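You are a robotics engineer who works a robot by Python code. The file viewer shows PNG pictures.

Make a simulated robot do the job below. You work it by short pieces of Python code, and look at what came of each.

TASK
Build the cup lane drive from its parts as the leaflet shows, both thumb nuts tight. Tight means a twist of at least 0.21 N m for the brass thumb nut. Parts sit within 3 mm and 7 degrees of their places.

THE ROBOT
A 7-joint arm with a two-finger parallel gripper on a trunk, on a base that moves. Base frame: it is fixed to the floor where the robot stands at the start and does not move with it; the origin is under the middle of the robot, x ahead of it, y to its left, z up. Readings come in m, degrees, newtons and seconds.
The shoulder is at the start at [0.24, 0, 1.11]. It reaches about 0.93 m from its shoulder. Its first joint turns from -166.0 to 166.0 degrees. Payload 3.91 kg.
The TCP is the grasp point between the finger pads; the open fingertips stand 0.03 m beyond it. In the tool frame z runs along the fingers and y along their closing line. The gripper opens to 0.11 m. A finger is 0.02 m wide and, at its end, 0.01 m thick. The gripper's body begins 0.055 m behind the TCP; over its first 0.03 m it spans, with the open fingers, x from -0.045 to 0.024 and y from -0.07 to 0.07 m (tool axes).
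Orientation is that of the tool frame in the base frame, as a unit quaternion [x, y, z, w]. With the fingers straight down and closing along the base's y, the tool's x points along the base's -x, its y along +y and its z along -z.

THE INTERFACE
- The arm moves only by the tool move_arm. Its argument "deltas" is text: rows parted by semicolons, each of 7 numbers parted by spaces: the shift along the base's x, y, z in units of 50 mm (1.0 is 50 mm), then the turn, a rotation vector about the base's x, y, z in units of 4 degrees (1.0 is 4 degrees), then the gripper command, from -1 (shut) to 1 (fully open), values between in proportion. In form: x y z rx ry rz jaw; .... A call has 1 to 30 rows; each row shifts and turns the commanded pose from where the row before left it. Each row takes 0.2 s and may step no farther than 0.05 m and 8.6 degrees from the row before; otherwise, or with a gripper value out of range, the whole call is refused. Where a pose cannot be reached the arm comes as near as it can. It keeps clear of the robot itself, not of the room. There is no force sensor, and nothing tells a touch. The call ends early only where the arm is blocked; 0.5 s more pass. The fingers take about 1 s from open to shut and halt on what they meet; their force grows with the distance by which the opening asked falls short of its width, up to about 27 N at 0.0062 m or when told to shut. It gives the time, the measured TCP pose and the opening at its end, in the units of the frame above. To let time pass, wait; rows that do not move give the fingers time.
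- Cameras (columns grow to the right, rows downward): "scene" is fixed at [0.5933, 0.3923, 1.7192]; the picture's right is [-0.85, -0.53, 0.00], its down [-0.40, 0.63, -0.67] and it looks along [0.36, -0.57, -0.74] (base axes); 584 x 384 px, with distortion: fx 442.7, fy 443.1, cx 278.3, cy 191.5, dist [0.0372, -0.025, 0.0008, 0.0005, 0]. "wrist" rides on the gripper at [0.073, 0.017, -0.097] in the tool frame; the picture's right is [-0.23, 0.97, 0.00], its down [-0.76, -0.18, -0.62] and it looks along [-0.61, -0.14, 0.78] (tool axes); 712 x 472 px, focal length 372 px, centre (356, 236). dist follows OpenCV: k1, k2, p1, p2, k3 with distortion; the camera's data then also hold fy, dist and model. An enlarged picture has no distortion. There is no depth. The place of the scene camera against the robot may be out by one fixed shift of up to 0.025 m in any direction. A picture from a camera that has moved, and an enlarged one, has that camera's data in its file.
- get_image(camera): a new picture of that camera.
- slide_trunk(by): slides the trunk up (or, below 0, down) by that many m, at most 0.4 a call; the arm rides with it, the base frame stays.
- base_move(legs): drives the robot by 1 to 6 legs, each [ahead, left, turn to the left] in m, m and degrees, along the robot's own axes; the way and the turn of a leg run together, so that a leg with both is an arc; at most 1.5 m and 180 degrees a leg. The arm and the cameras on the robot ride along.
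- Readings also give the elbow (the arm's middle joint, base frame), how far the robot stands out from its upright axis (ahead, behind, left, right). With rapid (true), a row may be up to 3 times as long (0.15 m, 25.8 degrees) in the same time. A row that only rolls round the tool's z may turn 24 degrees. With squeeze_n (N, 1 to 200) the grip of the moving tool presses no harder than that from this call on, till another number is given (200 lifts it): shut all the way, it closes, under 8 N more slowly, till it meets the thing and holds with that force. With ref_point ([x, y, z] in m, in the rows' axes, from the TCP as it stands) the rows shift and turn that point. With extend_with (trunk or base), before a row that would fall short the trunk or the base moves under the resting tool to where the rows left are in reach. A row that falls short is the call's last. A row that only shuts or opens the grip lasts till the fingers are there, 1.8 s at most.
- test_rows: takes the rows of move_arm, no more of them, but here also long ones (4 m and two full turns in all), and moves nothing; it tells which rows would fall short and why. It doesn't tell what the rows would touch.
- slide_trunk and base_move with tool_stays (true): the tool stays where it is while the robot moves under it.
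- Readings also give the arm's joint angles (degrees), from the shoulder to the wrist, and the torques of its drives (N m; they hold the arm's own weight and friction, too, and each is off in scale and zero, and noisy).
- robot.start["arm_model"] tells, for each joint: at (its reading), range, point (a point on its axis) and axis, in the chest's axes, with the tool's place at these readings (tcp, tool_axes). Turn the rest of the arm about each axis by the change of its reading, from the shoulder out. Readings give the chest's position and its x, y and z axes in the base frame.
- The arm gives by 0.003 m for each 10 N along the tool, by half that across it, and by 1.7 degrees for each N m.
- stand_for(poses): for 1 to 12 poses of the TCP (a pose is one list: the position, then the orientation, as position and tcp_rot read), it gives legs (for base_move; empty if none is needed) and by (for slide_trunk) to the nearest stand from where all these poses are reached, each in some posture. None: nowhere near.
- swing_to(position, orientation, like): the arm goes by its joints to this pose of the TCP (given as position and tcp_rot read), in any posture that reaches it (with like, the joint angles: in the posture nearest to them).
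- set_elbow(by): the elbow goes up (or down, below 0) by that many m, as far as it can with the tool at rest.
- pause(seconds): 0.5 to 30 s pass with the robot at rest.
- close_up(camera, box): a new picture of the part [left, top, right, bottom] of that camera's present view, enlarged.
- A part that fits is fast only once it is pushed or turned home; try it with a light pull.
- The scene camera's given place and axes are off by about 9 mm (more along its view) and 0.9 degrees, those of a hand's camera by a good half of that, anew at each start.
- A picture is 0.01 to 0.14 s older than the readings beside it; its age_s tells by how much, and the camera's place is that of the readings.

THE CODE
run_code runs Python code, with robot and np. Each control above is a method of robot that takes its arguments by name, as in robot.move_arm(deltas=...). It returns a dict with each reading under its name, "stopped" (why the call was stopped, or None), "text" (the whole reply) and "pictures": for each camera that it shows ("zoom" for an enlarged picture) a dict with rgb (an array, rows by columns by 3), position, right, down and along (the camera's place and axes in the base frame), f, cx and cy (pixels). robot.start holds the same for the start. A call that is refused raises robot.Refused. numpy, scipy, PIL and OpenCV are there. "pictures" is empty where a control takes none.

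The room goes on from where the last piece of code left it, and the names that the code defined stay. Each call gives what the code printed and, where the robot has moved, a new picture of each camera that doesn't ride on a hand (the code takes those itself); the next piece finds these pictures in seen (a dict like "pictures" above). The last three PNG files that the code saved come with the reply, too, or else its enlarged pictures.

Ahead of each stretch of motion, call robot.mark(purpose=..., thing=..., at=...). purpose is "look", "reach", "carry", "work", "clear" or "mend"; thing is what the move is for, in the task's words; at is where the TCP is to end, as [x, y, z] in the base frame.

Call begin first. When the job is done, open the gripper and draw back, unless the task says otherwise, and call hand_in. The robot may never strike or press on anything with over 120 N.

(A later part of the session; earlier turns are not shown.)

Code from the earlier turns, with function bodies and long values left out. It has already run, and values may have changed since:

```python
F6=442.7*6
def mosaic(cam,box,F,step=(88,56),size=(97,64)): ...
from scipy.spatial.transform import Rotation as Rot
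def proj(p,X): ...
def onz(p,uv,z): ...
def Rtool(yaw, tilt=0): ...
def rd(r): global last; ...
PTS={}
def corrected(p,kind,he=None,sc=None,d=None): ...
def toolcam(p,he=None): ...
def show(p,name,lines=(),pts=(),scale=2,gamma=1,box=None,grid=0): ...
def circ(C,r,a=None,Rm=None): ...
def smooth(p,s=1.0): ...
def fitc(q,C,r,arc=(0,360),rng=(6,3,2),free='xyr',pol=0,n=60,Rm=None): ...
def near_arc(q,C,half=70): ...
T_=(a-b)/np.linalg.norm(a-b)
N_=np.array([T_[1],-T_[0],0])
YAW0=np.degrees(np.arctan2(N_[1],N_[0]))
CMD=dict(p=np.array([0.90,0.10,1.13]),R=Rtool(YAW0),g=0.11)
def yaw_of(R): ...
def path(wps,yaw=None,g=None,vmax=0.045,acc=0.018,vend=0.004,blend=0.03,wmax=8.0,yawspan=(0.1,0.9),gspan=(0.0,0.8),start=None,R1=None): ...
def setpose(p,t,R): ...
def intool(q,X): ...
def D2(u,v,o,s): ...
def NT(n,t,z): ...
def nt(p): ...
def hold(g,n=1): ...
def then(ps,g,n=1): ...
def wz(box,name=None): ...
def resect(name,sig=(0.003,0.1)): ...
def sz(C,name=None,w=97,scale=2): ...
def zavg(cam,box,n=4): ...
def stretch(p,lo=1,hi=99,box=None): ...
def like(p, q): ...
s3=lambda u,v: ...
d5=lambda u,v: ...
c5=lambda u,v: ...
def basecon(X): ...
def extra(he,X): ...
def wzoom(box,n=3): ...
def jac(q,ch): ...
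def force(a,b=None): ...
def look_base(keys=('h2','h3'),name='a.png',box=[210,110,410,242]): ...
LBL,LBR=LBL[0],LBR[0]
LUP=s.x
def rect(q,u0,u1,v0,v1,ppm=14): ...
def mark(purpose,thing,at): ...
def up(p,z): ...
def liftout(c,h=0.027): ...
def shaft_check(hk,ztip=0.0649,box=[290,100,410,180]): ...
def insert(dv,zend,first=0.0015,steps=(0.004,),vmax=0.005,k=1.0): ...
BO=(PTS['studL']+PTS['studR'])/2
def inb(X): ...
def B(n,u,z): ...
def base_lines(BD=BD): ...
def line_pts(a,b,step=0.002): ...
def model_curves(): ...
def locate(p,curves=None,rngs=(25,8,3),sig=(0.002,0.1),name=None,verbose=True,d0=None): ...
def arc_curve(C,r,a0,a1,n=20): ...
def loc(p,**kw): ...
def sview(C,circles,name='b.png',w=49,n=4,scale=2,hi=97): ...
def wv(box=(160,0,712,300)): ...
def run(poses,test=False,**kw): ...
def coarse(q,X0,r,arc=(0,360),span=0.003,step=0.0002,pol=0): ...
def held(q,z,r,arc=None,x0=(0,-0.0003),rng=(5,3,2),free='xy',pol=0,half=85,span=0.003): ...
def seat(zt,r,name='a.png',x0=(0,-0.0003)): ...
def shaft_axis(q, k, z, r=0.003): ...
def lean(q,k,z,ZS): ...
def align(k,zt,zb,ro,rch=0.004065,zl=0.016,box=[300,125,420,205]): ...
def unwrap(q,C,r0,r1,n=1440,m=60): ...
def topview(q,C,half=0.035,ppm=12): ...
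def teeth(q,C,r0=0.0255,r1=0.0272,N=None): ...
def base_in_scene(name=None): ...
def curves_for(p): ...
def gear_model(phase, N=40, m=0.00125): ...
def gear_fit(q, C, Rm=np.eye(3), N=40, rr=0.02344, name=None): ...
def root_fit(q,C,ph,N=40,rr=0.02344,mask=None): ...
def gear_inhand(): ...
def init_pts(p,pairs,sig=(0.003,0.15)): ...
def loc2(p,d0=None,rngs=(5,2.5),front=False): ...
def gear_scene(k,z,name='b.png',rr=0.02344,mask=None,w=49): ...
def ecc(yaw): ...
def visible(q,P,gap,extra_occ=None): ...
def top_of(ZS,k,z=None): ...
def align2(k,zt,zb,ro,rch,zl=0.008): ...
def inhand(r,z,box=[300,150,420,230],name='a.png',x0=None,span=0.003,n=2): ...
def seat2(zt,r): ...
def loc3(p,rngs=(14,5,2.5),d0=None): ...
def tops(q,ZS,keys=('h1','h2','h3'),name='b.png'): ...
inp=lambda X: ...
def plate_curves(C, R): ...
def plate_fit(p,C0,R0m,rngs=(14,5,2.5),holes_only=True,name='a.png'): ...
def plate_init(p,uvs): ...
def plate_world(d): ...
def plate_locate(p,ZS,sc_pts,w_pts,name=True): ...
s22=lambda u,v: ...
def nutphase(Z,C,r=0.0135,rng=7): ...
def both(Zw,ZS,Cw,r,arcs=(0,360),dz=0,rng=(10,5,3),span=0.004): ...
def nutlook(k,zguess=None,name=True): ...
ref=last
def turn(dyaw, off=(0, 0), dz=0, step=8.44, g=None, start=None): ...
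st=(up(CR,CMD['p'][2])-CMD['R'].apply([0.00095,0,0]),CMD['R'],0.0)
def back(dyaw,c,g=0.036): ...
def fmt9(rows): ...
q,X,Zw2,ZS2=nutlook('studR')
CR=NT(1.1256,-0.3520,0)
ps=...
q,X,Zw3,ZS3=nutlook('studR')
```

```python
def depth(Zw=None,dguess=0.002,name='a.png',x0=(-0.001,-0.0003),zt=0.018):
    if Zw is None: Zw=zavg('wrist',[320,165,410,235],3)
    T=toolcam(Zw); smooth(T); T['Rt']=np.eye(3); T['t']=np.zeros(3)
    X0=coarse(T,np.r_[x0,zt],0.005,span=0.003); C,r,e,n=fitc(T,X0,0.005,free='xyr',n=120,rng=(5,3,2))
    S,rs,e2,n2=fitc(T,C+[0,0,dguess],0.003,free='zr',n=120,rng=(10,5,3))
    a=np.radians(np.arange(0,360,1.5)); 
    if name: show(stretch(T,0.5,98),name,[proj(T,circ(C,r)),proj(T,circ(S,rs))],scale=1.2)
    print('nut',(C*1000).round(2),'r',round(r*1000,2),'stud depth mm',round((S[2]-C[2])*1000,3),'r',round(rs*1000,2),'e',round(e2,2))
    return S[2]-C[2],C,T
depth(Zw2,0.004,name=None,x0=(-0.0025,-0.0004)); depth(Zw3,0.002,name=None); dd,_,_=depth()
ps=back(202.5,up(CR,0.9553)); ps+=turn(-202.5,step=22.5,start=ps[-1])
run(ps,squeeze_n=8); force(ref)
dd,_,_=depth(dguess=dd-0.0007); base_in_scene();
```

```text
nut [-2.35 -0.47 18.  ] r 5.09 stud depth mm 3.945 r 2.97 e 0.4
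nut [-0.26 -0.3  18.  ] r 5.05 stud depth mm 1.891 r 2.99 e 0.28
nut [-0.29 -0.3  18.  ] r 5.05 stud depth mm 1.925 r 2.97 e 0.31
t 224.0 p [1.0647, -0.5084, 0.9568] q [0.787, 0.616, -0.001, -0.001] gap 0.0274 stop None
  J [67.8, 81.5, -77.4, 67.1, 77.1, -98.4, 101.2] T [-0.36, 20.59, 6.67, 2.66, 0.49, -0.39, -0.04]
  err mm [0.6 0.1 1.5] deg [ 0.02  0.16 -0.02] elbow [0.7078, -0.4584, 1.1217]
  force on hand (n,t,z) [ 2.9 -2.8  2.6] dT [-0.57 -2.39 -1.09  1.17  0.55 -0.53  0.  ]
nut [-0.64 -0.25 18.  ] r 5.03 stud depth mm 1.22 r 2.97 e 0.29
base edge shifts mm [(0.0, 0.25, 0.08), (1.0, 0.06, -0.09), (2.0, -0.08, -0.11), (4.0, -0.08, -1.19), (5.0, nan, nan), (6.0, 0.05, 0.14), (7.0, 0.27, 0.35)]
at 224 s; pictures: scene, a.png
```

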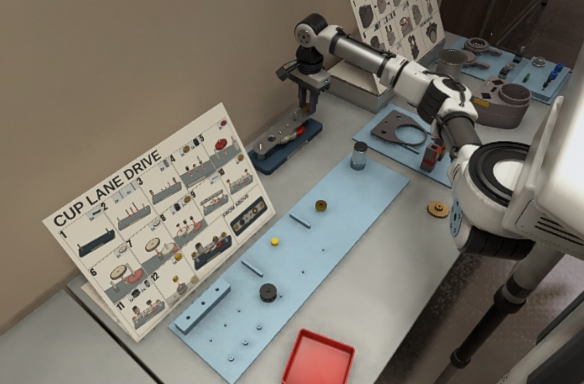

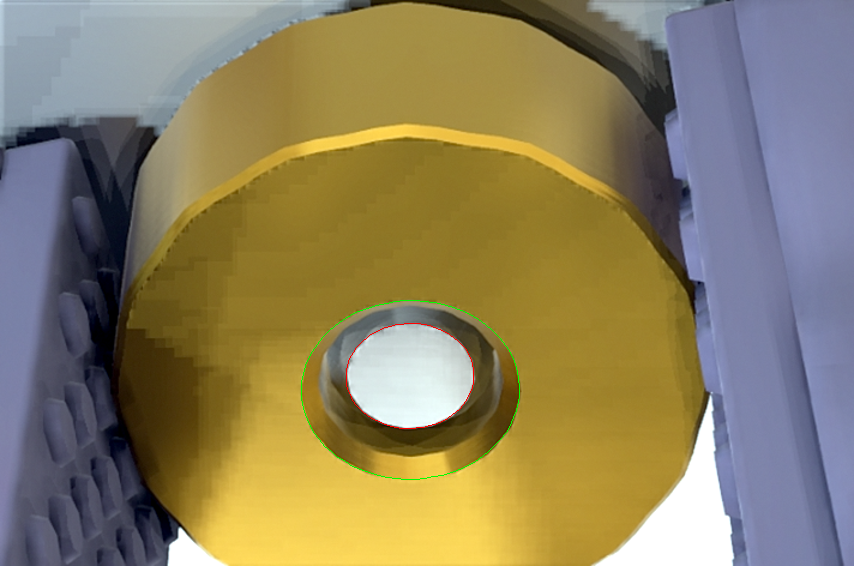

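```python
CR=NT(1.1259,-0.3522,0)
for z in (0.9549,0.9545,0.9542):
    ps=back(202.5,up(CR,z)); ps+=turn(-202.5,step=22.5,start=ps[-1])
    run(ps); force(ref); d0=dd
    dd,_,_=depth(dguess=dd-0.0006)
    if abs(last['joint torques'][6]+0.05)>0.12 or d0-dd<0.0006: break
base_in_scene();
ZS=sview(up(PTS['studR'],0.935),[],w=49,n=2,scale=1.8)
```

```text
t 230.4 p [1.0651, -0.5091, 0.9554] q [0.788, 0.616, -0.003, 0.0] gap 0.0267 stop None
  J [67.8, 80.8, -77.0, 67.3, 76.2, -98.4, 101.3] T [-0.14, 22.28, 7.54, 2.81, -0.02, 0.11, -0.02]
  err mm [ 0.7 -0.4  0.5] deg [-0.21  0.27 -0.09] elbow [0.7083, -0.4583, 1.1141]
  force on hand (n,t,z) [ 0.2 -1.   0.6] dT [-0.35 -0.7  -0.22  1.32  0.04 -0.03  0.02]
nut [-1.4  -0.38 18.  ] r 5.07 stud depth mm 0.582 r 2.99 e 0.25
t 236.7 p [1.0649, -0.5093, 0.9556] q [0.788, 0.616, 0.001, -0.003] gap 0.0275 stop None
  J [68.0, 81.2, -77.3, 67.2, 77.1, -98.1, 101.4] T [-0.38, 22.29, 7.62, 2.06, 0.06, 0.13, -0.08]
  err mm [ 0.5 -0.6  1.1] deg [ 0.34  0.12 -0.09] elbow [0.7104, -0.4569, 1.1185]
  force on hand (n,t,z) [ 0.  -1.   0.7] dT [-0.59 -0.69 -0.14  0.57  0.12 -0.01 -0.04]
nut [-1.07 -0.29 18.  ] r 5.07 stud depth mm 0.362 r 2.99 e 0.3
base edge shifts mm [(0.0, 0.27, 0.08), (1.0, 0.05, -0.09), (2.0, -0.06, -0.11), (4.0, -0.13, -1.01), (5.0, nan, nan), (6.0, 0.1, 0.14), (7.0, 0.29, 0.36)]
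at 237 s; pictures: scene, a.png, b.png
```

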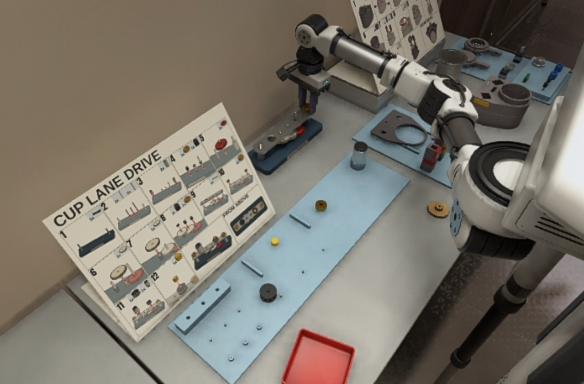

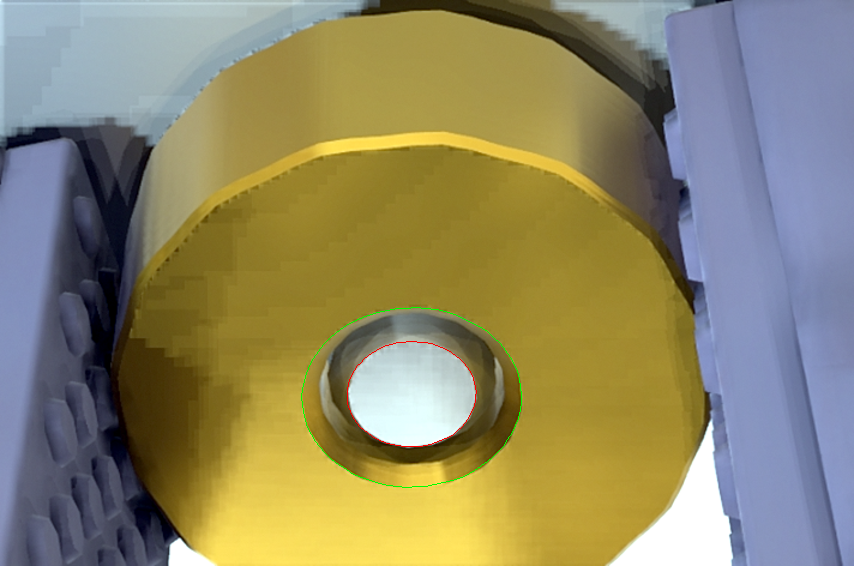

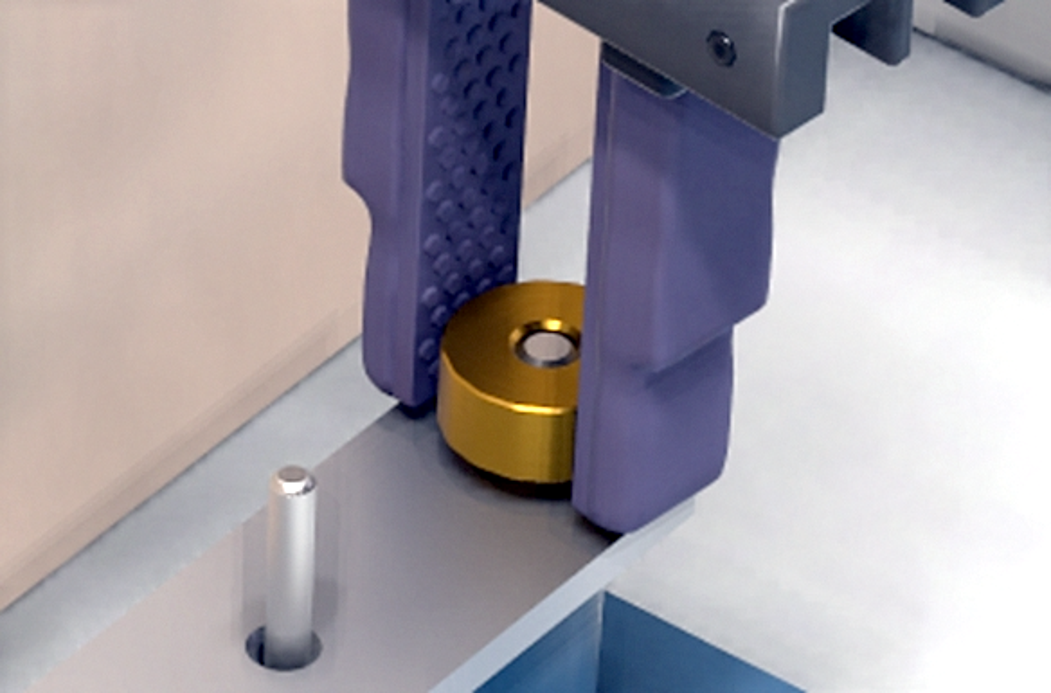

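```python
def nutstate(name='a.png',dguess=0.0003):
    Zw=zavg('wrist',[305,150,425,245],3)
    dd,C,T=depth(Zw,dguess,name=name)
    fl=nutphase(T,C,0.0136,rng=5)   # tool frame: angle of a flat's normal about tool z (down)
    fl=(fl+11.25)%22.5-11.25
    yw=yaw_of(Rot.from_quat(last['tcp_rot']))-YAW0
    print('flat in tool',round(fl,2),'hand yaw',round(yaw_of(CMD['R'])-YAW0,2),round(yw,2),'nut angle mod 22.5',round((yw-fl)%22.5,2))
    return fl,dd
fl,dd=nutstate()
```

```text
nut [-1.05 -0.28 18.  ] r 5.06 stud depth mm 0.33 r 3.0 e 0.23
[(12, 0.007, 0.3), (16, 0.094, -4.4), (18, 0.045, -0.5), (20, 0.022, -8.7), (24, 0.024, 5.1)]
flat in tool 6.82 hand yaw -95.7 -95.79 nut angle mod 22.5 9.89
at 237 s; pictures: a.png
```

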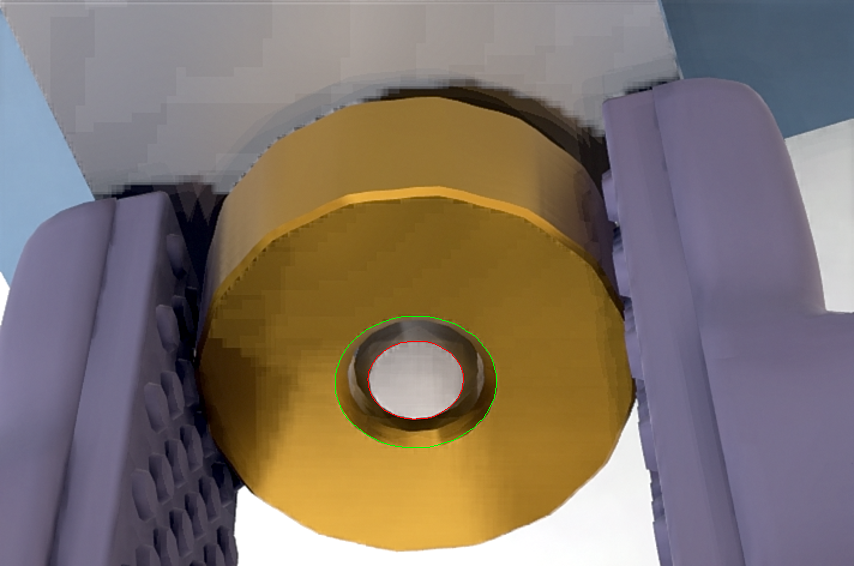

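```python
ps=back(105.6,up(CR,0.9546))
run(ps,squeeze_n=200); force(ref); ref7=last
fl,dd=nutstate(name=None)
for i in range(3):
    run(turn(-8.0)); force(ref7)
    fl,dd=nutstate(name='a.png')
    if abs(last['joint torques'][6]+0.05)>0.3: break
base_in_scene();
```

```text
t 239.7 p [1.0647, -0.5094, 0.9555] q [-0.016, 1.0, 0.001, 0.0] gap 0.0266 stop None
  J [68.5, 82.9, -80.9, 67.4, 79.9, -95.6, -4.0] T [0.27, 22.55, 7.49, 1.89, -0.07, 0.1, 0.03]
  err mm [ 0.3 -0.7  0.9] deg [0.11 0.   0.11] elbow [0.7072, -0.4609, 1.1321]
  force on hand (n,t,z) [ 0.2 -0.2  0.6] dT [ 0.06 -0.43 -0.27  0.4  -0.01 -0.04  0.07]
nut [-1.17 -0.33 18.  ] r 5.05 stud depth mm 0.416 r 3.0 e 0.19
[(12, 0.027, 0.2), (16, 0.081, 11.2), (18, 0.042, -8.8), (20, 0.005, 0.4), (24, 0.006, 3.5)]
flat in tool -0.04 hand yaw 9.9 10.01 nut angle mod 22.5 10.05
t 240.3 p [1.0647, -0.5094, 0.9554] q [0.053, 0.999, 0.0, -0.001] gap 0.0262 stop None
  J [68.5, 83.8, -81.7, 67.4, 81.1, -95.2, 4.0] T [-0.23, 22.18, 7.97, 1.31, -0.09, 0.12, 0.1]
  err mm [ 0.3 -0.7  0.8] deg [0.01 0.11 0.2 ] elbow [0.7072, -0.4604, 1.1317]
  force on hand (n,t,z) [-0.5 -0.1  0.3] dT [-0.5  -0.37  0.48 -0.58 -0.02  0.02  0.07]
nut [-1.25 -0.34 18.  ] r 5.05 stud depth mm 0.389 r 3.0 e 0.18
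[(12, 0.013, -6.3), (16, 0.087, 6.1), (18, 0.036, 5.2), (20, 0.012, -4.0), (24, 0.014, -0.2)]
flat in tool -5.14 hand yaw 1.9 2.1 nut angle mod 22.5 7.24
t 240.8 p [1.0647, -0.5093, 0.9554] q [0.121, 0.993, 0.0, 0.0] gap 0.0262 stop None
  J [68.5, 83.4, -81.1, 67.4, 80.4, -95.6, 11.7] T [-0.28, 21.96, 8.04, 1.46, 0.02, -0.01, 0.15]
  err mm [ 0.3 -0.6  0.8] deg [0.   0.   0.38] elbow [0.7089, -0.4611, 1.1308]
  force on hand (n,t,z) [ 0.2 -0.5  0.2] dT [-0.55 -0.59  0.55 -0.43  0.09 -0.11  0.12]
nut [-1.26 -0.34 18.  ] r 5.05 stud depth mm 0.38 r 3.0 e 0.19
[(12, 0.008, -4.2), (16, 0.081, 6.0), (18, 0.022, 5.8), (20, 0.016, -5.6), (24, 0.005, 0.4)]
flat in tool -5.26 hand yaw -6.1 -5.72 nut angle mod 22.5 22.04
t 241.3 p [1.0647, -0.5093, 0.9554] q [0.19, 0.982, 0.0, 0.0] gap 0.0261 stop None
  J [68.4, 83.0, -80.4, 67.4, 79.8, -96.1, 19.7] T [-0.14, 21.97, 7.9, 1.46, -0.04, -0.03, 0.13]
  err mm [ 0.3 -0.6  0.8] deg [0.   0.   0.37] elbow [0.709, -0.458, 1.1278]
  force on hand (n,t,z) [ 0.3 -0.3  0.4] dT [-0.41 -0.58  0.41 -0.43  0.03 -0.13  0.1 ]
nut [-1.27 -0.35 18.  ] r 5.05 stud depth mm 0.362 r 3.0 e 0.18
[(12, 0.014, -13.6), (16, 0.081, 6.0), (18, 0.022, 7.6), (20, 0.001, 4.6), (24, 0.006, 5.5)]
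flat in tool -5.29 hand yaw -14.1 -13.73 nut angle mod 22.5 14.06
base edge shifts mm [(0.0, 0.26, 0.08), (1.0, 0.06, -0.1), (2.0, -0.08, -0.12), (4.0, -0.11, -1.06), (5.0, -0.72, -1.41), (6.0, -0.43, 0.14), (7.0, 0.28, 0.36)]
at 241 s; pictures: scene, a.png
```

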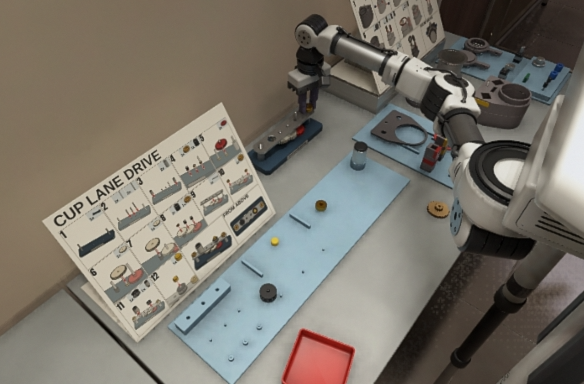

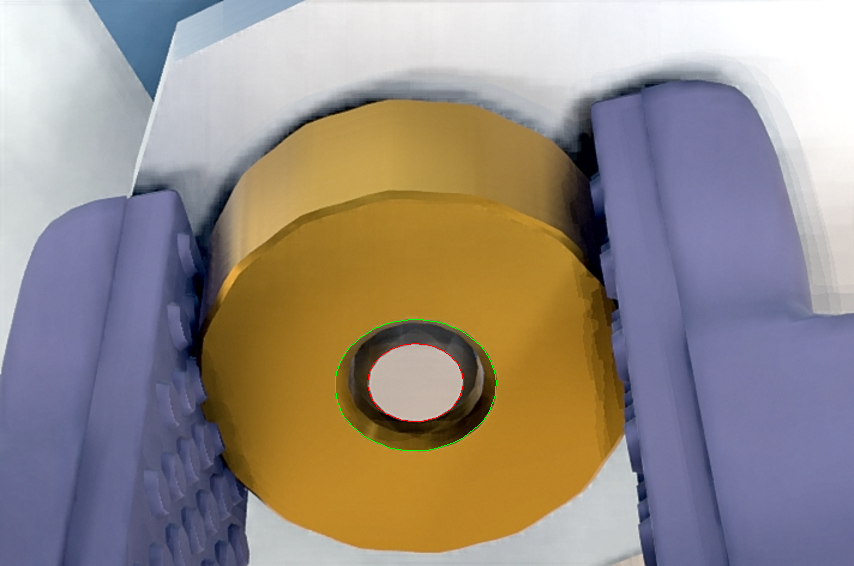

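```python
for i in range(4):
    run(turn(-12.0,step=6)); force(ref7)
    fl2,dd=nutstate(name='a.png')
    if abs(last['joint torques'][6]+0.05)>0.34 or abs(fl2-fl)>3: break
base_in_scene();
```

```text
t 242.0 p [1.0648, -0.5093, 0.9553] q [0.293, 0.956, 0.0, 0.0] gap 0.0261 stop None
  J [68.4, 82.6, -80.4, 67.3, 79.4, -96.0, 31.7] T [0.11, 22.04, 7.83, 1.88, -0.07, -0.04, 0.18]
  err mm [ 0.4 -0.6  0.7] deg [0.  0.  0.2] elbow [0.7068, -0.4602, 1.1296]
  force on hand (n,t,z) [ 0.5 -0.3  0.2] dT [-0.16 -0.51  0.34 -0.01  0.   -0.14  0.15]
nut [-1.25 -0.35 18.  ] r 5.05 stud depth mm 0.353 r 3.0 e 0.2
[(12, 0.015, -10.2), (16, 0.079, 5.0), (18, 0.016, 6.7), (20, 0.006, -5.6), (24, 0.002, -0.7)]
flat in tool -6.21 hand yaw -26.1 -25.9 nut angle mod 22.5 2.8
t 242.7 p [1.0648, -0.5092, 0.9553] q [0.391, 0.92, 0.001, 0.0] gap 0.0261 stop None
  J [68.2, 81.9, -79.3, 67.3, 78.4, -96.6, 43.5] T [-0.29, 22.03, 7.95, 1.74, 0.08, -0.01, 0.21]
  err mm [ 0.4 -0.5  0.7] deg [ 0.11 -0.05  0.22] elbow [0.7079, -0.4592, 1.1244]
  force on hand (n,t,z) [ 0.4 -0.8  0.1] dT [-0.56 -0.52  0.46 -0.15  0.15 -0.11  0.18]
nut [-1.23 -0.34 18.  ] r 5.05 stud depth mm 0.314 r 3.0 e 0.17
[(12, 0.014, -10.4), (16, 0.086, 4.6), (18, 0.031, 6.6), (20, 0.007, 4.7), (24, 0.006, 4.0)]
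flat in tool -6.69 hand yaw -38.1 -37.88 nut angle mod 22.5 13.81
t 243.4 p [1.0648, -0.5092, 0.9553] q [0.484, 0.875, -0.001, 0.0] gap 0.0261 stop None
  J [68.3, 82.6, -79.8, 67.3, 79.2, -96.5, 55.6] T [0.53, 22.68, 8.3, 2.09, -0.01, 0.15, 0.25]
  err mm [ 0.4 -0.5  0.7] deg [-0.1   0.06  0.38] elbow [0.7109, -0.4604, 1.1252]
  force on hand (n,t,z) [-0.1 -0.1 -0.9] dT [0.26 0.13 0.81 0.2  0.06 0.05 0.22]
nut [-1.43 -0.21 18.  ] r 4.91 stud depth mm 0.438 r 3.07 e 0.84
[(12, 0.007, -12.9), (16, 0.088, 4.2), (18, 0.023, 6.2), (20, 0.015, -5.1), (24, 0.009, 5.0)]
flat in tool -7.06 hand yaw -50.1 -49.72 nut angle mod 22.5 2.33
t 244.1 p [1.0648, -0.5091, 0.9553] q [0.573, 0.82, 0.0, -0.001] gap 0.0261 stop None
  J [68.2, 81.9, -78.7, 67.4, 78.1, -97.2, 67.4] T [0.01, 21.7, 7.84, 1.69, 0.02, -0.11, 0.28]
  err mm [ 0.4 -0.4  0.7] deg [0.07 0.09 0.38] elbow [0.711, -0.4575, 1.1216]
  force on hand (n,t,z) [ 0.8 -0.6  0.6] dT [-0.26 -0.85  0.35 -0.2   0.09 -0.21  0.25]
nut [-1.53 -0.24 18.  ] r 4.93 stud depth mm 0.452 r 3.03 e 0.81
[(12, 0.012, -13.1), (16, 0.081, 3.2), (18, 0.019, 4.0), (20, 0.006, -4.4), (24, 0.013, 4.2)]
flat in tool -8.02 hand yaw -62.1 -61.72 nut angle mod 22.5 13.81
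base edge shifts mm [(0.0, 0.26, 0.08), (1.0, 0.05, -0.09), (2.0, -0.07, -0.11), (4.0, -0.12, -0.72), (5.0, 2.79, nan), (6.0, 0.09, 0.13), (7.0, 0.29, 0.36)]
at 244 s; pictures: scene, a.png
```

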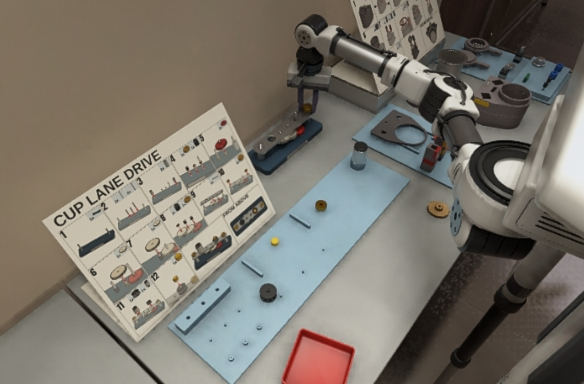

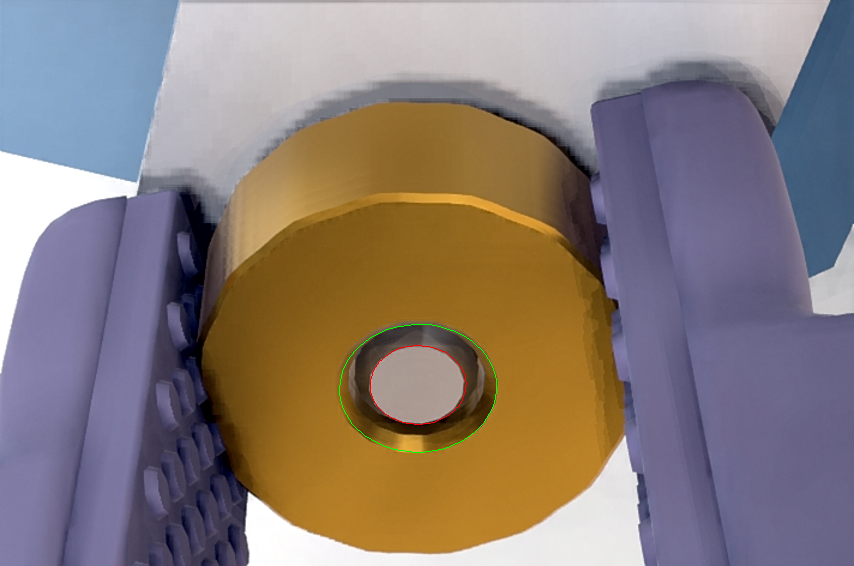

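```python
run(turn(-12.0,step=6)); force(ref7)
fl2,dd=nutstate(name='a.png'); base_in_scene();
# clearance at the left stud: leaflet edge against the camera's sweep
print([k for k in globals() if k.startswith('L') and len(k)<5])
print('LBL',nt(LBL),'LBR',nt(LBR),'LUP',nt(LUP))
ZS=mosaic('scene',[190,85,330,235],F6/2,step=(96,64),size=(120,80)); ZS=corrected(ZS,'scene')
c=up(PTS['studL'],0.9546+0.097)
show(ZS,'b.png',[proj(ZS,circ(c,0.095)),proj(ZS,np.array([LBR,LBR+LUP*0.31])),proj(ZS,circ(up(c,c[2]+0.025),0.095))],scale=2)
```

```text
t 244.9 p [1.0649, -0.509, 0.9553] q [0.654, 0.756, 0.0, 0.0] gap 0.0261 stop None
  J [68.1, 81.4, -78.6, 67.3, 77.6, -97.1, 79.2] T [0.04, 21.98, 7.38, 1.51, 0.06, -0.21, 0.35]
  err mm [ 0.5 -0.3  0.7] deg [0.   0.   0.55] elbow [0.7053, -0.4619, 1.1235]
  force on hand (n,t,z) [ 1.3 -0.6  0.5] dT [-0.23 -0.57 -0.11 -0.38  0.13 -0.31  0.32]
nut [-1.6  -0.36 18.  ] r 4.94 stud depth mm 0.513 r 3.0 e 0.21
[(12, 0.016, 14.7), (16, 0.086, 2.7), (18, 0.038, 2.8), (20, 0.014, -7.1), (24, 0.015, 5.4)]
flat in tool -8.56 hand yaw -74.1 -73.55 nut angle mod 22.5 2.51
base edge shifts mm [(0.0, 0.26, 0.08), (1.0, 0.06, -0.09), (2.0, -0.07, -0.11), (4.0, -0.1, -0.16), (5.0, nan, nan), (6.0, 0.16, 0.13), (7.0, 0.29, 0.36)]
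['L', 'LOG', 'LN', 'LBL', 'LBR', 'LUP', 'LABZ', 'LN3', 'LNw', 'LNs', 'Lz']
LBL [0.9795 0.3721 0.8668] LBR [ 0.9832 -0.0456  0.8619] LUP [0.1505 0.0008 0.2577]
at 245 s; pictures: scene, a.png, b.png
```

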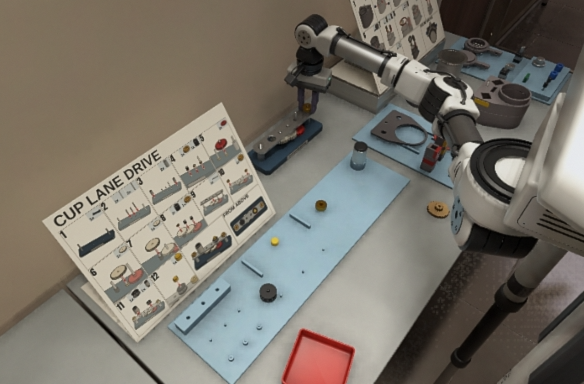

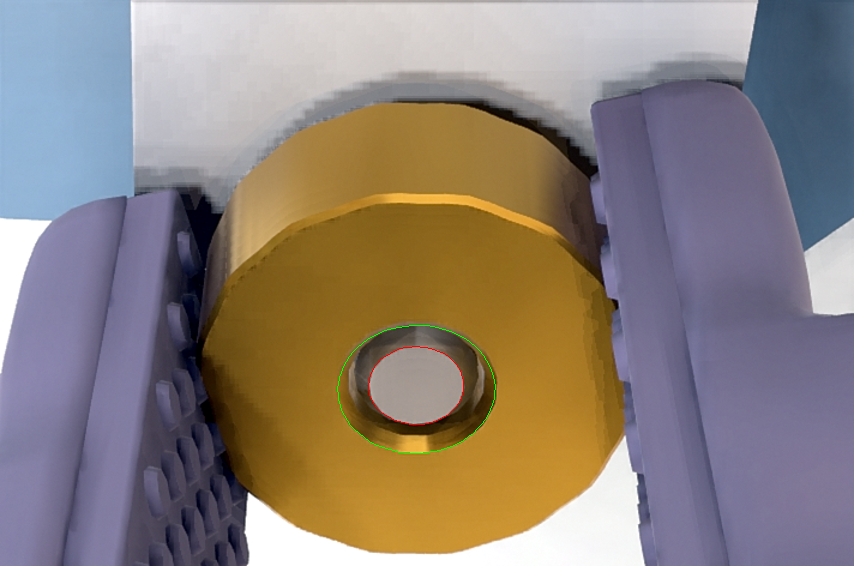

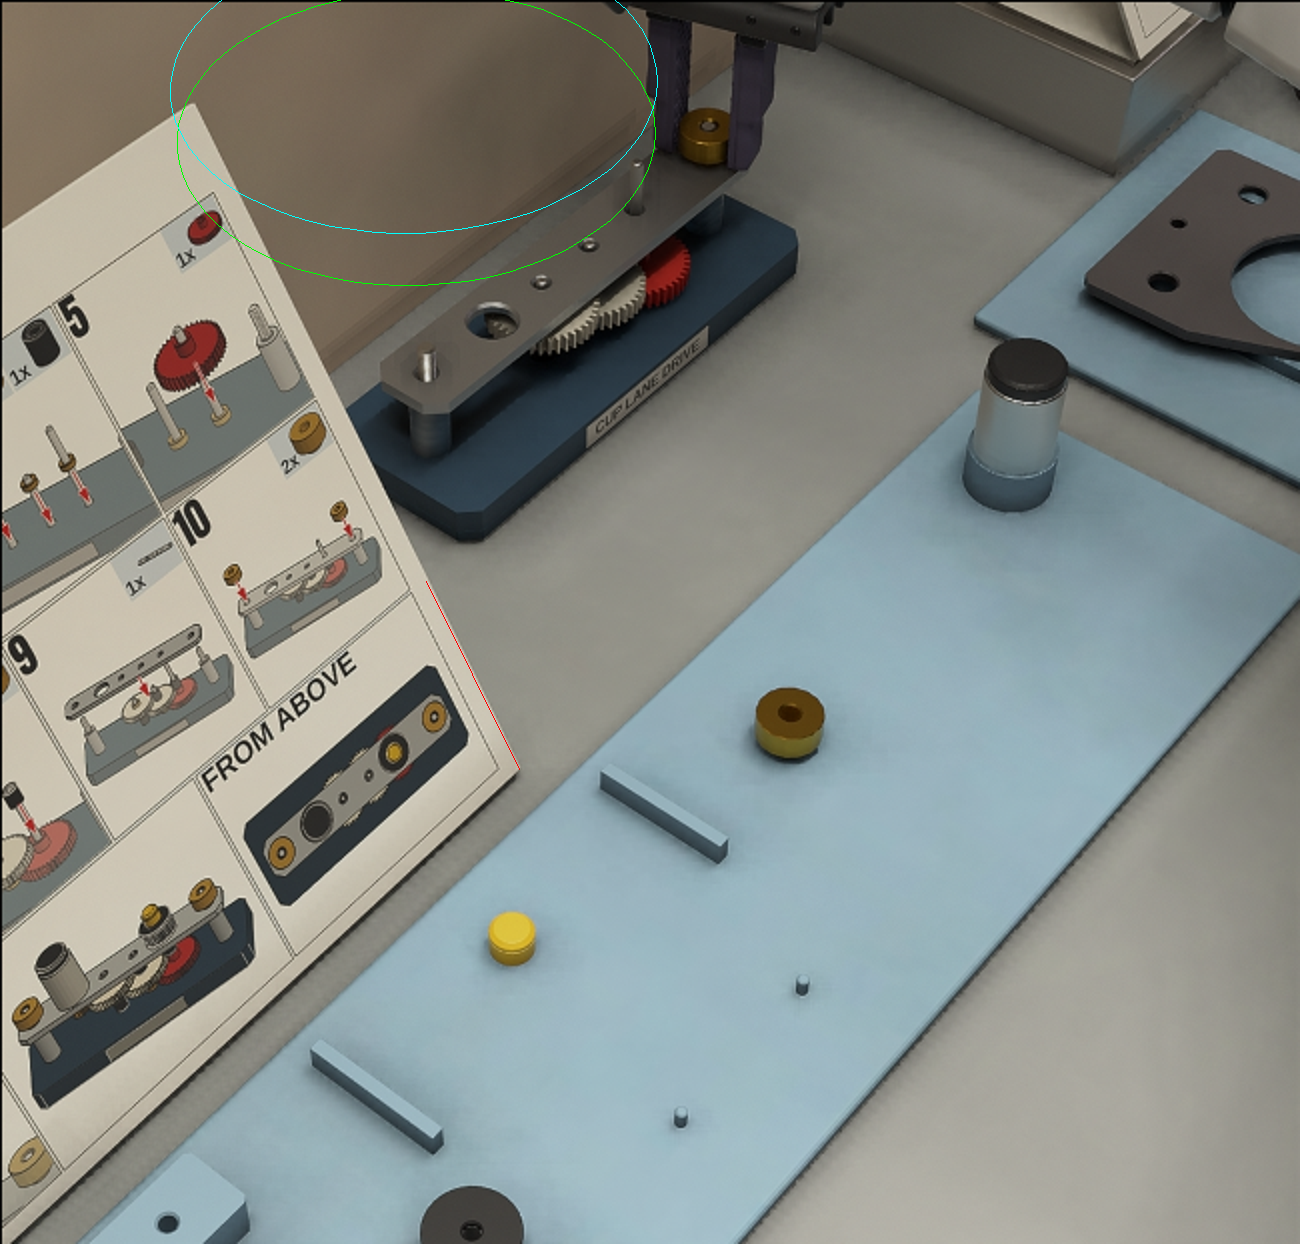

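```python
ZS=sview(up(PTS['nut1'],0.880),[],w=49,name=None)
X0=coarse(ZS,up(PTS['nut1'],0.883),0.0136,span=0.004); Cs,rs,e_,n_=fitc(ZS,X0,0.0136,free='xyr'); print(Cs,rs,e_)
PTS['nut1']=Cs
def ecc2(yaw): return Rtool(yaw).apply([0.0013,0.00035,0])
YN=YAW0+35
hov=up(Cs-Rtool(YN).apply([-0.0013,-0.00035,0])-ecc2(YN),0.935)
mark('clear','thumb nut',up(CMD['p'],0.985))
run(hold(0.040,1))
mark('reach','thumb nut',up(hov,0.9018))
ps=path([up(CMD['p'],0.998),up(hov+0.03*N_-0.02*T_,0.985),hov],yaw=YN,g=0.044,yawspan=(0.12,0.9),gspan=(0.3,0.8),blend=[0.018,0.03],wmax=8.4)
print(len(ps)); run(ps)
p=wv((0,0,712,400)); qn1=corrected(p,'wrist')
Z=like(zavg('wrist',[307,115,427,210],3),qn1)
Ct,rt=held(Z,0.0515,0.0136,free='xyr',x0=(-0.001,0.0),span=0.005)
show(stretch(Z,0.5,99.5),'a.png',[proj(Z,circ(Ct,rt))],scale=1.2)
fl=nutphase(Z,Ct,0.0136); print('hand yaw options rel',[round(float(fl+22.5*k-YAW0),1) for k in range(-1,4)])
```

```text
[ 0.8799 -0.2527  0.883 ] 0.013809791560242765 0.23996343576342616
t 245.6 p [1.0648, -0.5092, 0.9553] q [0.657, 0.754, 0.0, 0.001] gap 0.0402 stop None
  J [68.1, 81.4, -78.5, 67.3, 77.6, -97.2, 79.7] T [-0.38, 21.94, 7.74, 2.32, 0.05, 0.03, -0.04]
  err mm [ 0.4 -0.5  0.7] deg [-0.08 -0.09  0.14] elbow [0.7053, -0.4619, 1.1235]
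18
t 249.7 p [0.8787, -0.2541, 0.935] q [-0.234, 0.972, -0.003, 0.0] gap 0.0438 stop None
  J [84.9, 80.9, -90.2, 132.4, 82.9, -96.2, 20.1] T [-0.42, 14.34, 7.49, 1.39, 0.11, -0.03, 0.01]
  err mm [-1.2 -1.4  0. ] deg [-0.33 -0.08  0.25] elbow [0.6106, -0.4898, 1.1052]
held z 0.0515 in tool [-0.44  0.25 51.5 ] r 13.75 e 0.57 103
[(12, 0.039, 2.7), (16, 0.085, -0.2), (18, 0.056, 1.2), (20, 0.053, -2.7), (24, 0.022, -4.8)]
hand yaw options rel [-3.3, 19.2, 41.7, 64.2, 86.7]
at 250 s; pictures: scene, a.png
```

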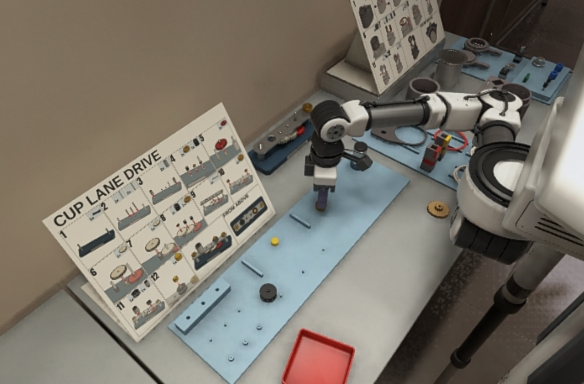

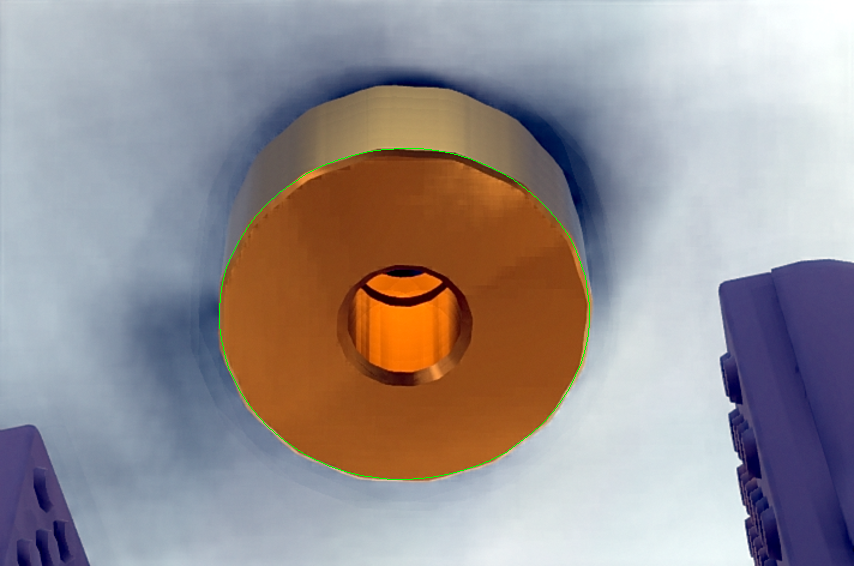

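```python
YN2=YAW0+41.7
d=qn1['Rt']@np.array([0.0006,0.0006,0]); d[2]=0
G=up(CMD['p']+d,0.9018)
mark('reach','thumb nut',G)
ps=path([up(G,0.920),G],yaw=YN2,g=0.036,yawspan=(0.0,0.55),gspan=(0.3,1.0),blend=0.008,vmax=0.012)
run(ps+[(G,ps[-1][1],0.0)])
Cn,Cn2,Zn=inhand(0.00505,0.0182,box=[300,150,430,250],x0=(-0.001,-0.0003),name='c.png')
assert 0.0255<last['finger_gap']<0.0278 and abs(Cn[0]+0.0013)<0.002
YL=YAW0+130
offx=Cn[0]+0.0014
CL=NT(nt(PTS['studL'])[0]-0.0010,nt(PTS['studL'])[1]+0.0003,0)
hov=up(CL-Rtool(YL).apply([offx,0,0]),0.988)
mark('carry','thumb nut',up(hov,0.9595))
ps=path([NT(0.925,-0.135,0.985),up(hov-0.03*N_,1.000),hov],yaw=YL,yawspan=(0.1,0.92),blend=[0.04,0.02],wmax=8.4)
run(ps); ref=last
p=wv((0,0,712,400)); show(p,'a.png',scale=0.65)
ZS=sview(up(PTS['studL'],0.950),[(PTS['studL'],0.003)],w=49,scale=1.6,n=3)
```

```text
t 251.5 p [0.8781, -0.2537, 0.9037] q [-0.287, 0.958, -0.002, -0.001] gap 0.0268 stop None
  J [85.4, 79.0, -95.0, 131.9, 78.4, -93.9, 13.2] T [-0.18, 13.87, 7.29, 2.22, 0.02, 0.11, -0.06]
  err mm [-0.9 -1.2  1.9] deg [-0.25  0.04 -0.17] elbow [0.6072, -0.4887, 1.0922]
held z 0.0182 in tool [-0.32 -0.16 18.2 ] r 5.0 e 0.27 120
  by size [-1.03 -0.31 19.23]
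t 254.7 p [1.091, -0.3095, 0.9878] q [0.873, -0.487, 0.002, -0.002] gap 0.0268 stop None
  J [60.1, 87.3, -82.5, 86.4, 86.9, -96.9, -95.8] T [0.08, 20.02, 8.71, 1.15, -0.06, 0.17, -0.03]
  err mm [-0.1  0.5 -0.2] deg [ 0.09 -0.31 -0.13] elbow [0.7518, -0.432, 1.1476]
at 255 s; pictures: scene, c.png, a.png, b.png
```

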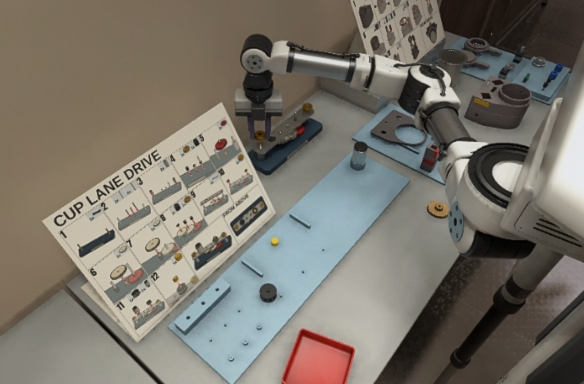

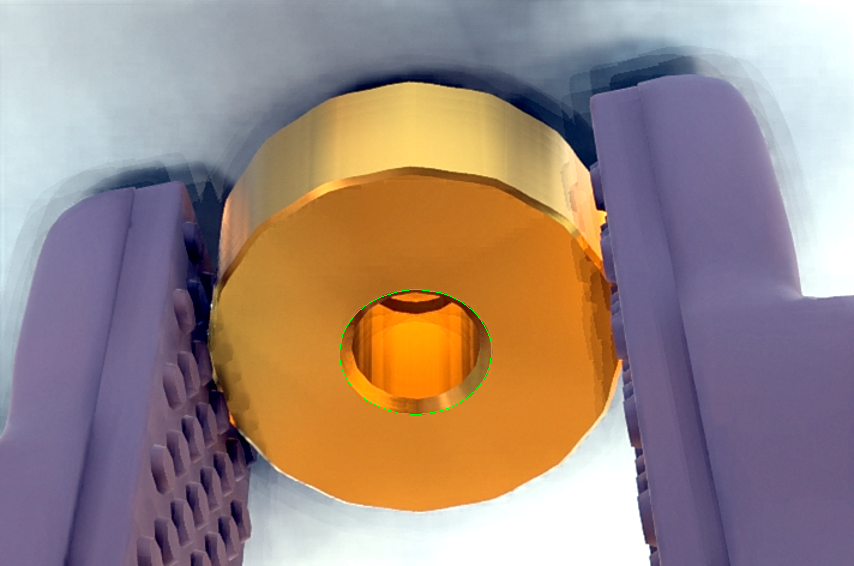

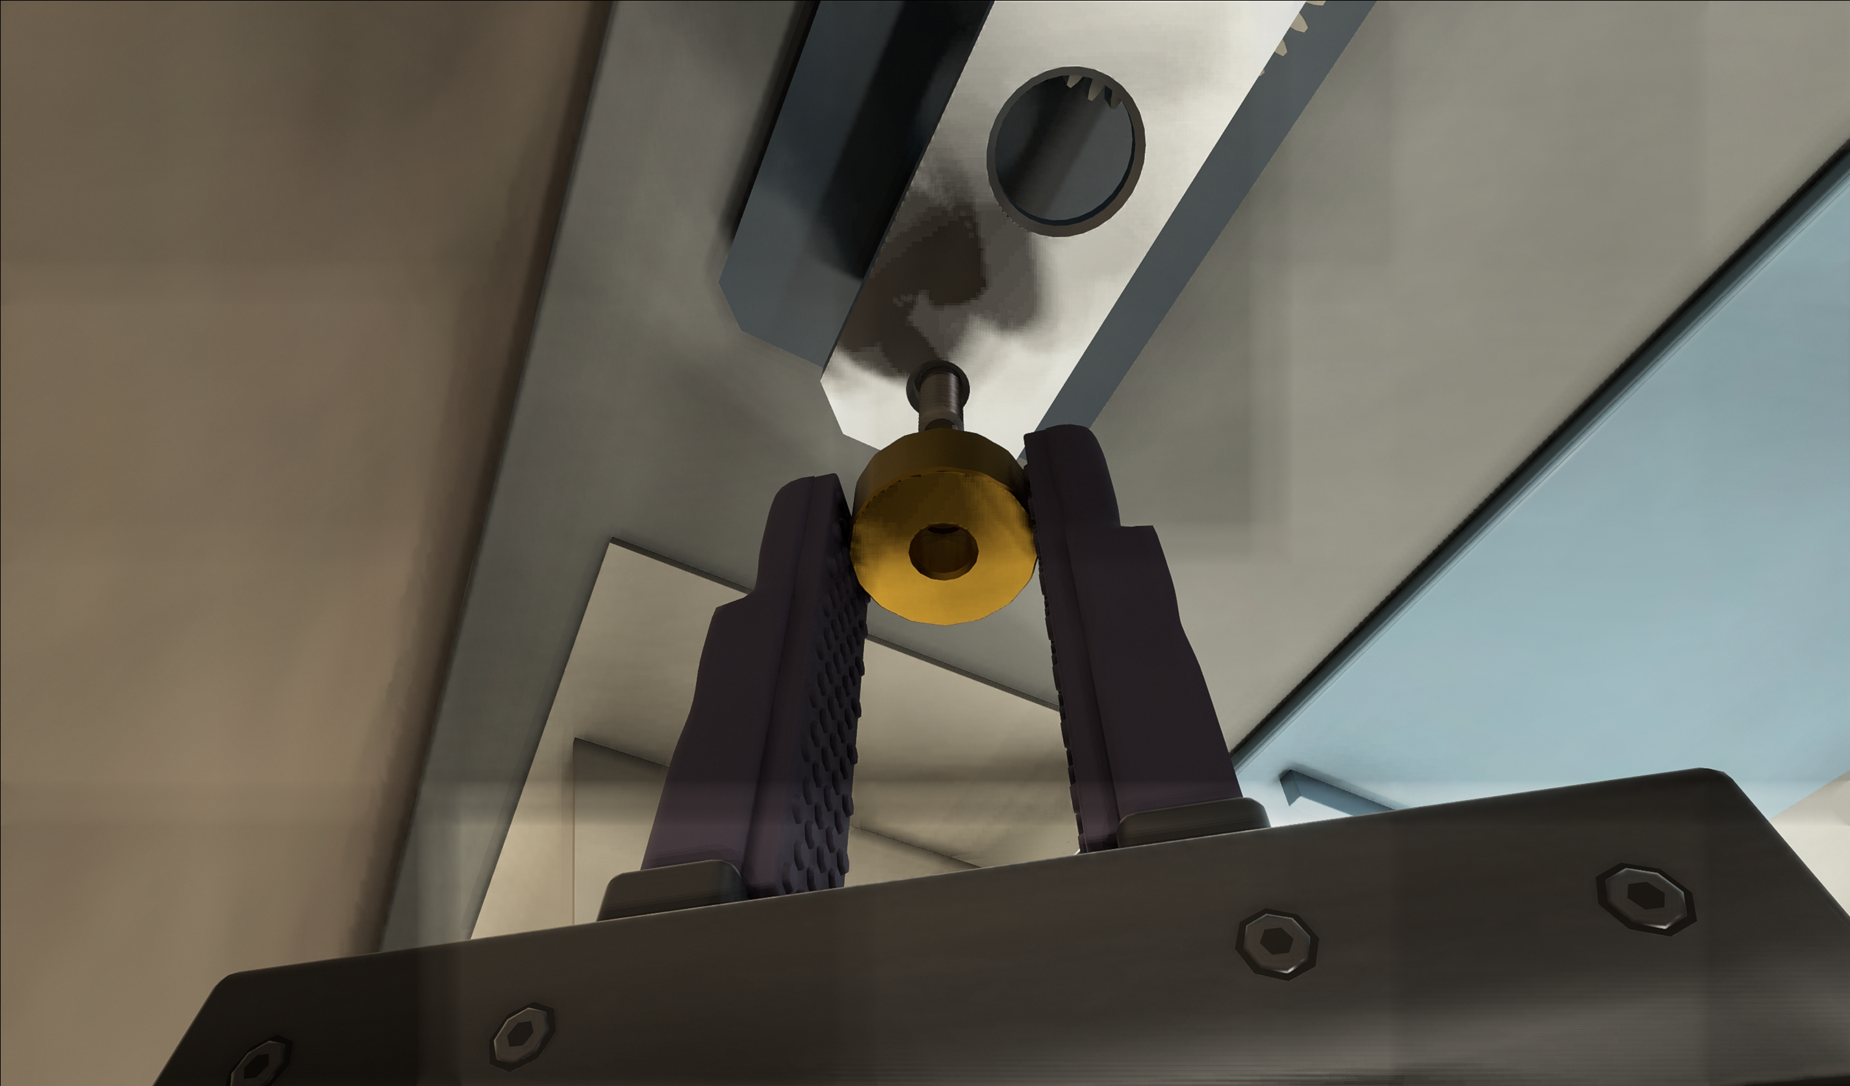

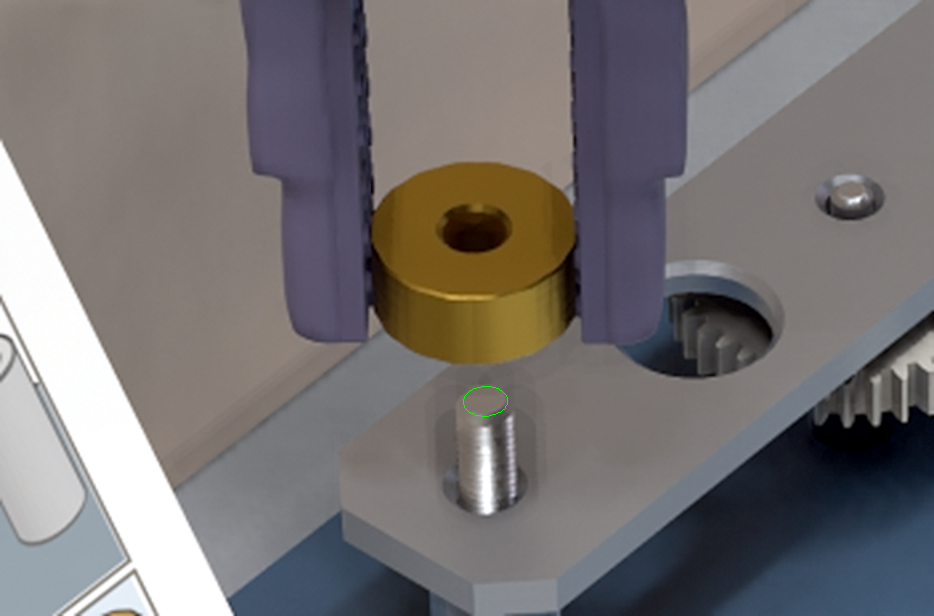

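```python
q=locate(p,model_curves(),rngs=(14,5,2.5),d0=np.r_[0.5*ecc2(YL),0,0,0]); qL=q
Z=like(zavg('wrist',[320,105,410,185],3),q)
Zw=like(zavg('wrist',[300,150,430,250],2),q)
Cw,rr=held(Zw,0.0185,0.005,free='xyr',x0=(-0.0005,-0.0003))
Xnt,Cs,rs=both(q,ZS,Cw,0.005,rng=(4,3,2),span=0.002)
Cst,rst,e_,n_=fitc(Z,PTS['studL'],0.003,free='xy',arc=near_arc(Z,PTS['studL'],70),rng=(6,3,2)); print('wrist stud',inb(Cst)*1000,rst,e_)
Xs_,Cs2,rs2=both(q,ZS,Cst,0.003,rng=(3,2),span=0.001)
print('nut in tool',intool(q,Xnt)*1000)
Ch_,rh_,e_,n_=fitc(Z,up(PTS['studL'],BO[2]+0.042),0.0058,free='xyr',arc=near_arc(Z,PTS['studL'],110),rng=(10,5,3)); print('plate hole',inb(Ch_)*1000,rh_,e_,n_)
show(stretch(Z,0.5,98),'a.png',[proj(Z,circ(Xs_,0.003)),proj(Z,circ(Xs_-[0,0,0.001],0.004)),proj(Z,circ(Ch_,rh_)),proj(Z,circ(up(Xnt,0.9361),0.004))],scale=1.4)
show(stretch(ZS,0.5,98),'b.png',[proj(ZS,circ(Xnt,rs)),proj(ZS,circ(Xnt,0.0135)),proj(ZS,circ(Xnt-[0,0,0.012],0.0138)),proj(ZS,circ(Xs_,0.003)),proj(ZS,circ(Xs_-[0,0,0.001],0.004))],scale=1.8)
for u_,v_ in ((611,541),(1058,710),(470,940),(612,10),(381,950),(574,741)):
    print((u_,v_),nt(onz(q,np.array([u_,v_])/0.65,0.864)).round(4))
Cb_,rb_,e_,n_=fitc(q,B(0,0.0557,0.042),0.01235,free='xyr',rng=(10,5,3)); print('big hole',inb(Cb_)*1000,rb_,e_,n_)
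```

```text
locate: true-cmd mm [ 1.03 -1.07  0.3 ] rot [ 0.12 -0.31 -0.12] n 88 inl 87 med 0.14
held z 0.0185 in tool [-0.52 -0.2  18.5 ] r 4.98 e 0.26 120
scene r 4.93 e 0.17 tri [ -0.98 101.45  90.75] miss [0.07 0.07]
wrist stud [-0.0325 99.9626 58.3816] 0.003 0.24331842937190593
scene r 2.96 e 0.19 tri [ 0.12 99.82 58.78] miss [0.08 0.08]
nut in tool [-1.4272 -0.4508 19.8099]
plate hole [ 0.6279 99.9446 42.    ] 0.005819836814361839 0.22081391244534876 35
(611, 541) [ 1.1739 -0.0476  0.864 ]
(1058, 710) [ 1.0302 -0.0485  0.864 ]
(470, 940) [1.1726 0.1707 0.864 ]
(612, 10) [ 1.2073 -0.1711  0.864 ]
(381, 950) [1.2038 0.1951 0.864 ]
(574, 741) [1.1635 0.0363 0.864 ]
big hole [ 0.6708 55.3596 42.    ] 0.012417374774761247 0.20164679181756695 60
at 255 s; pictures: a.png, b.png
```

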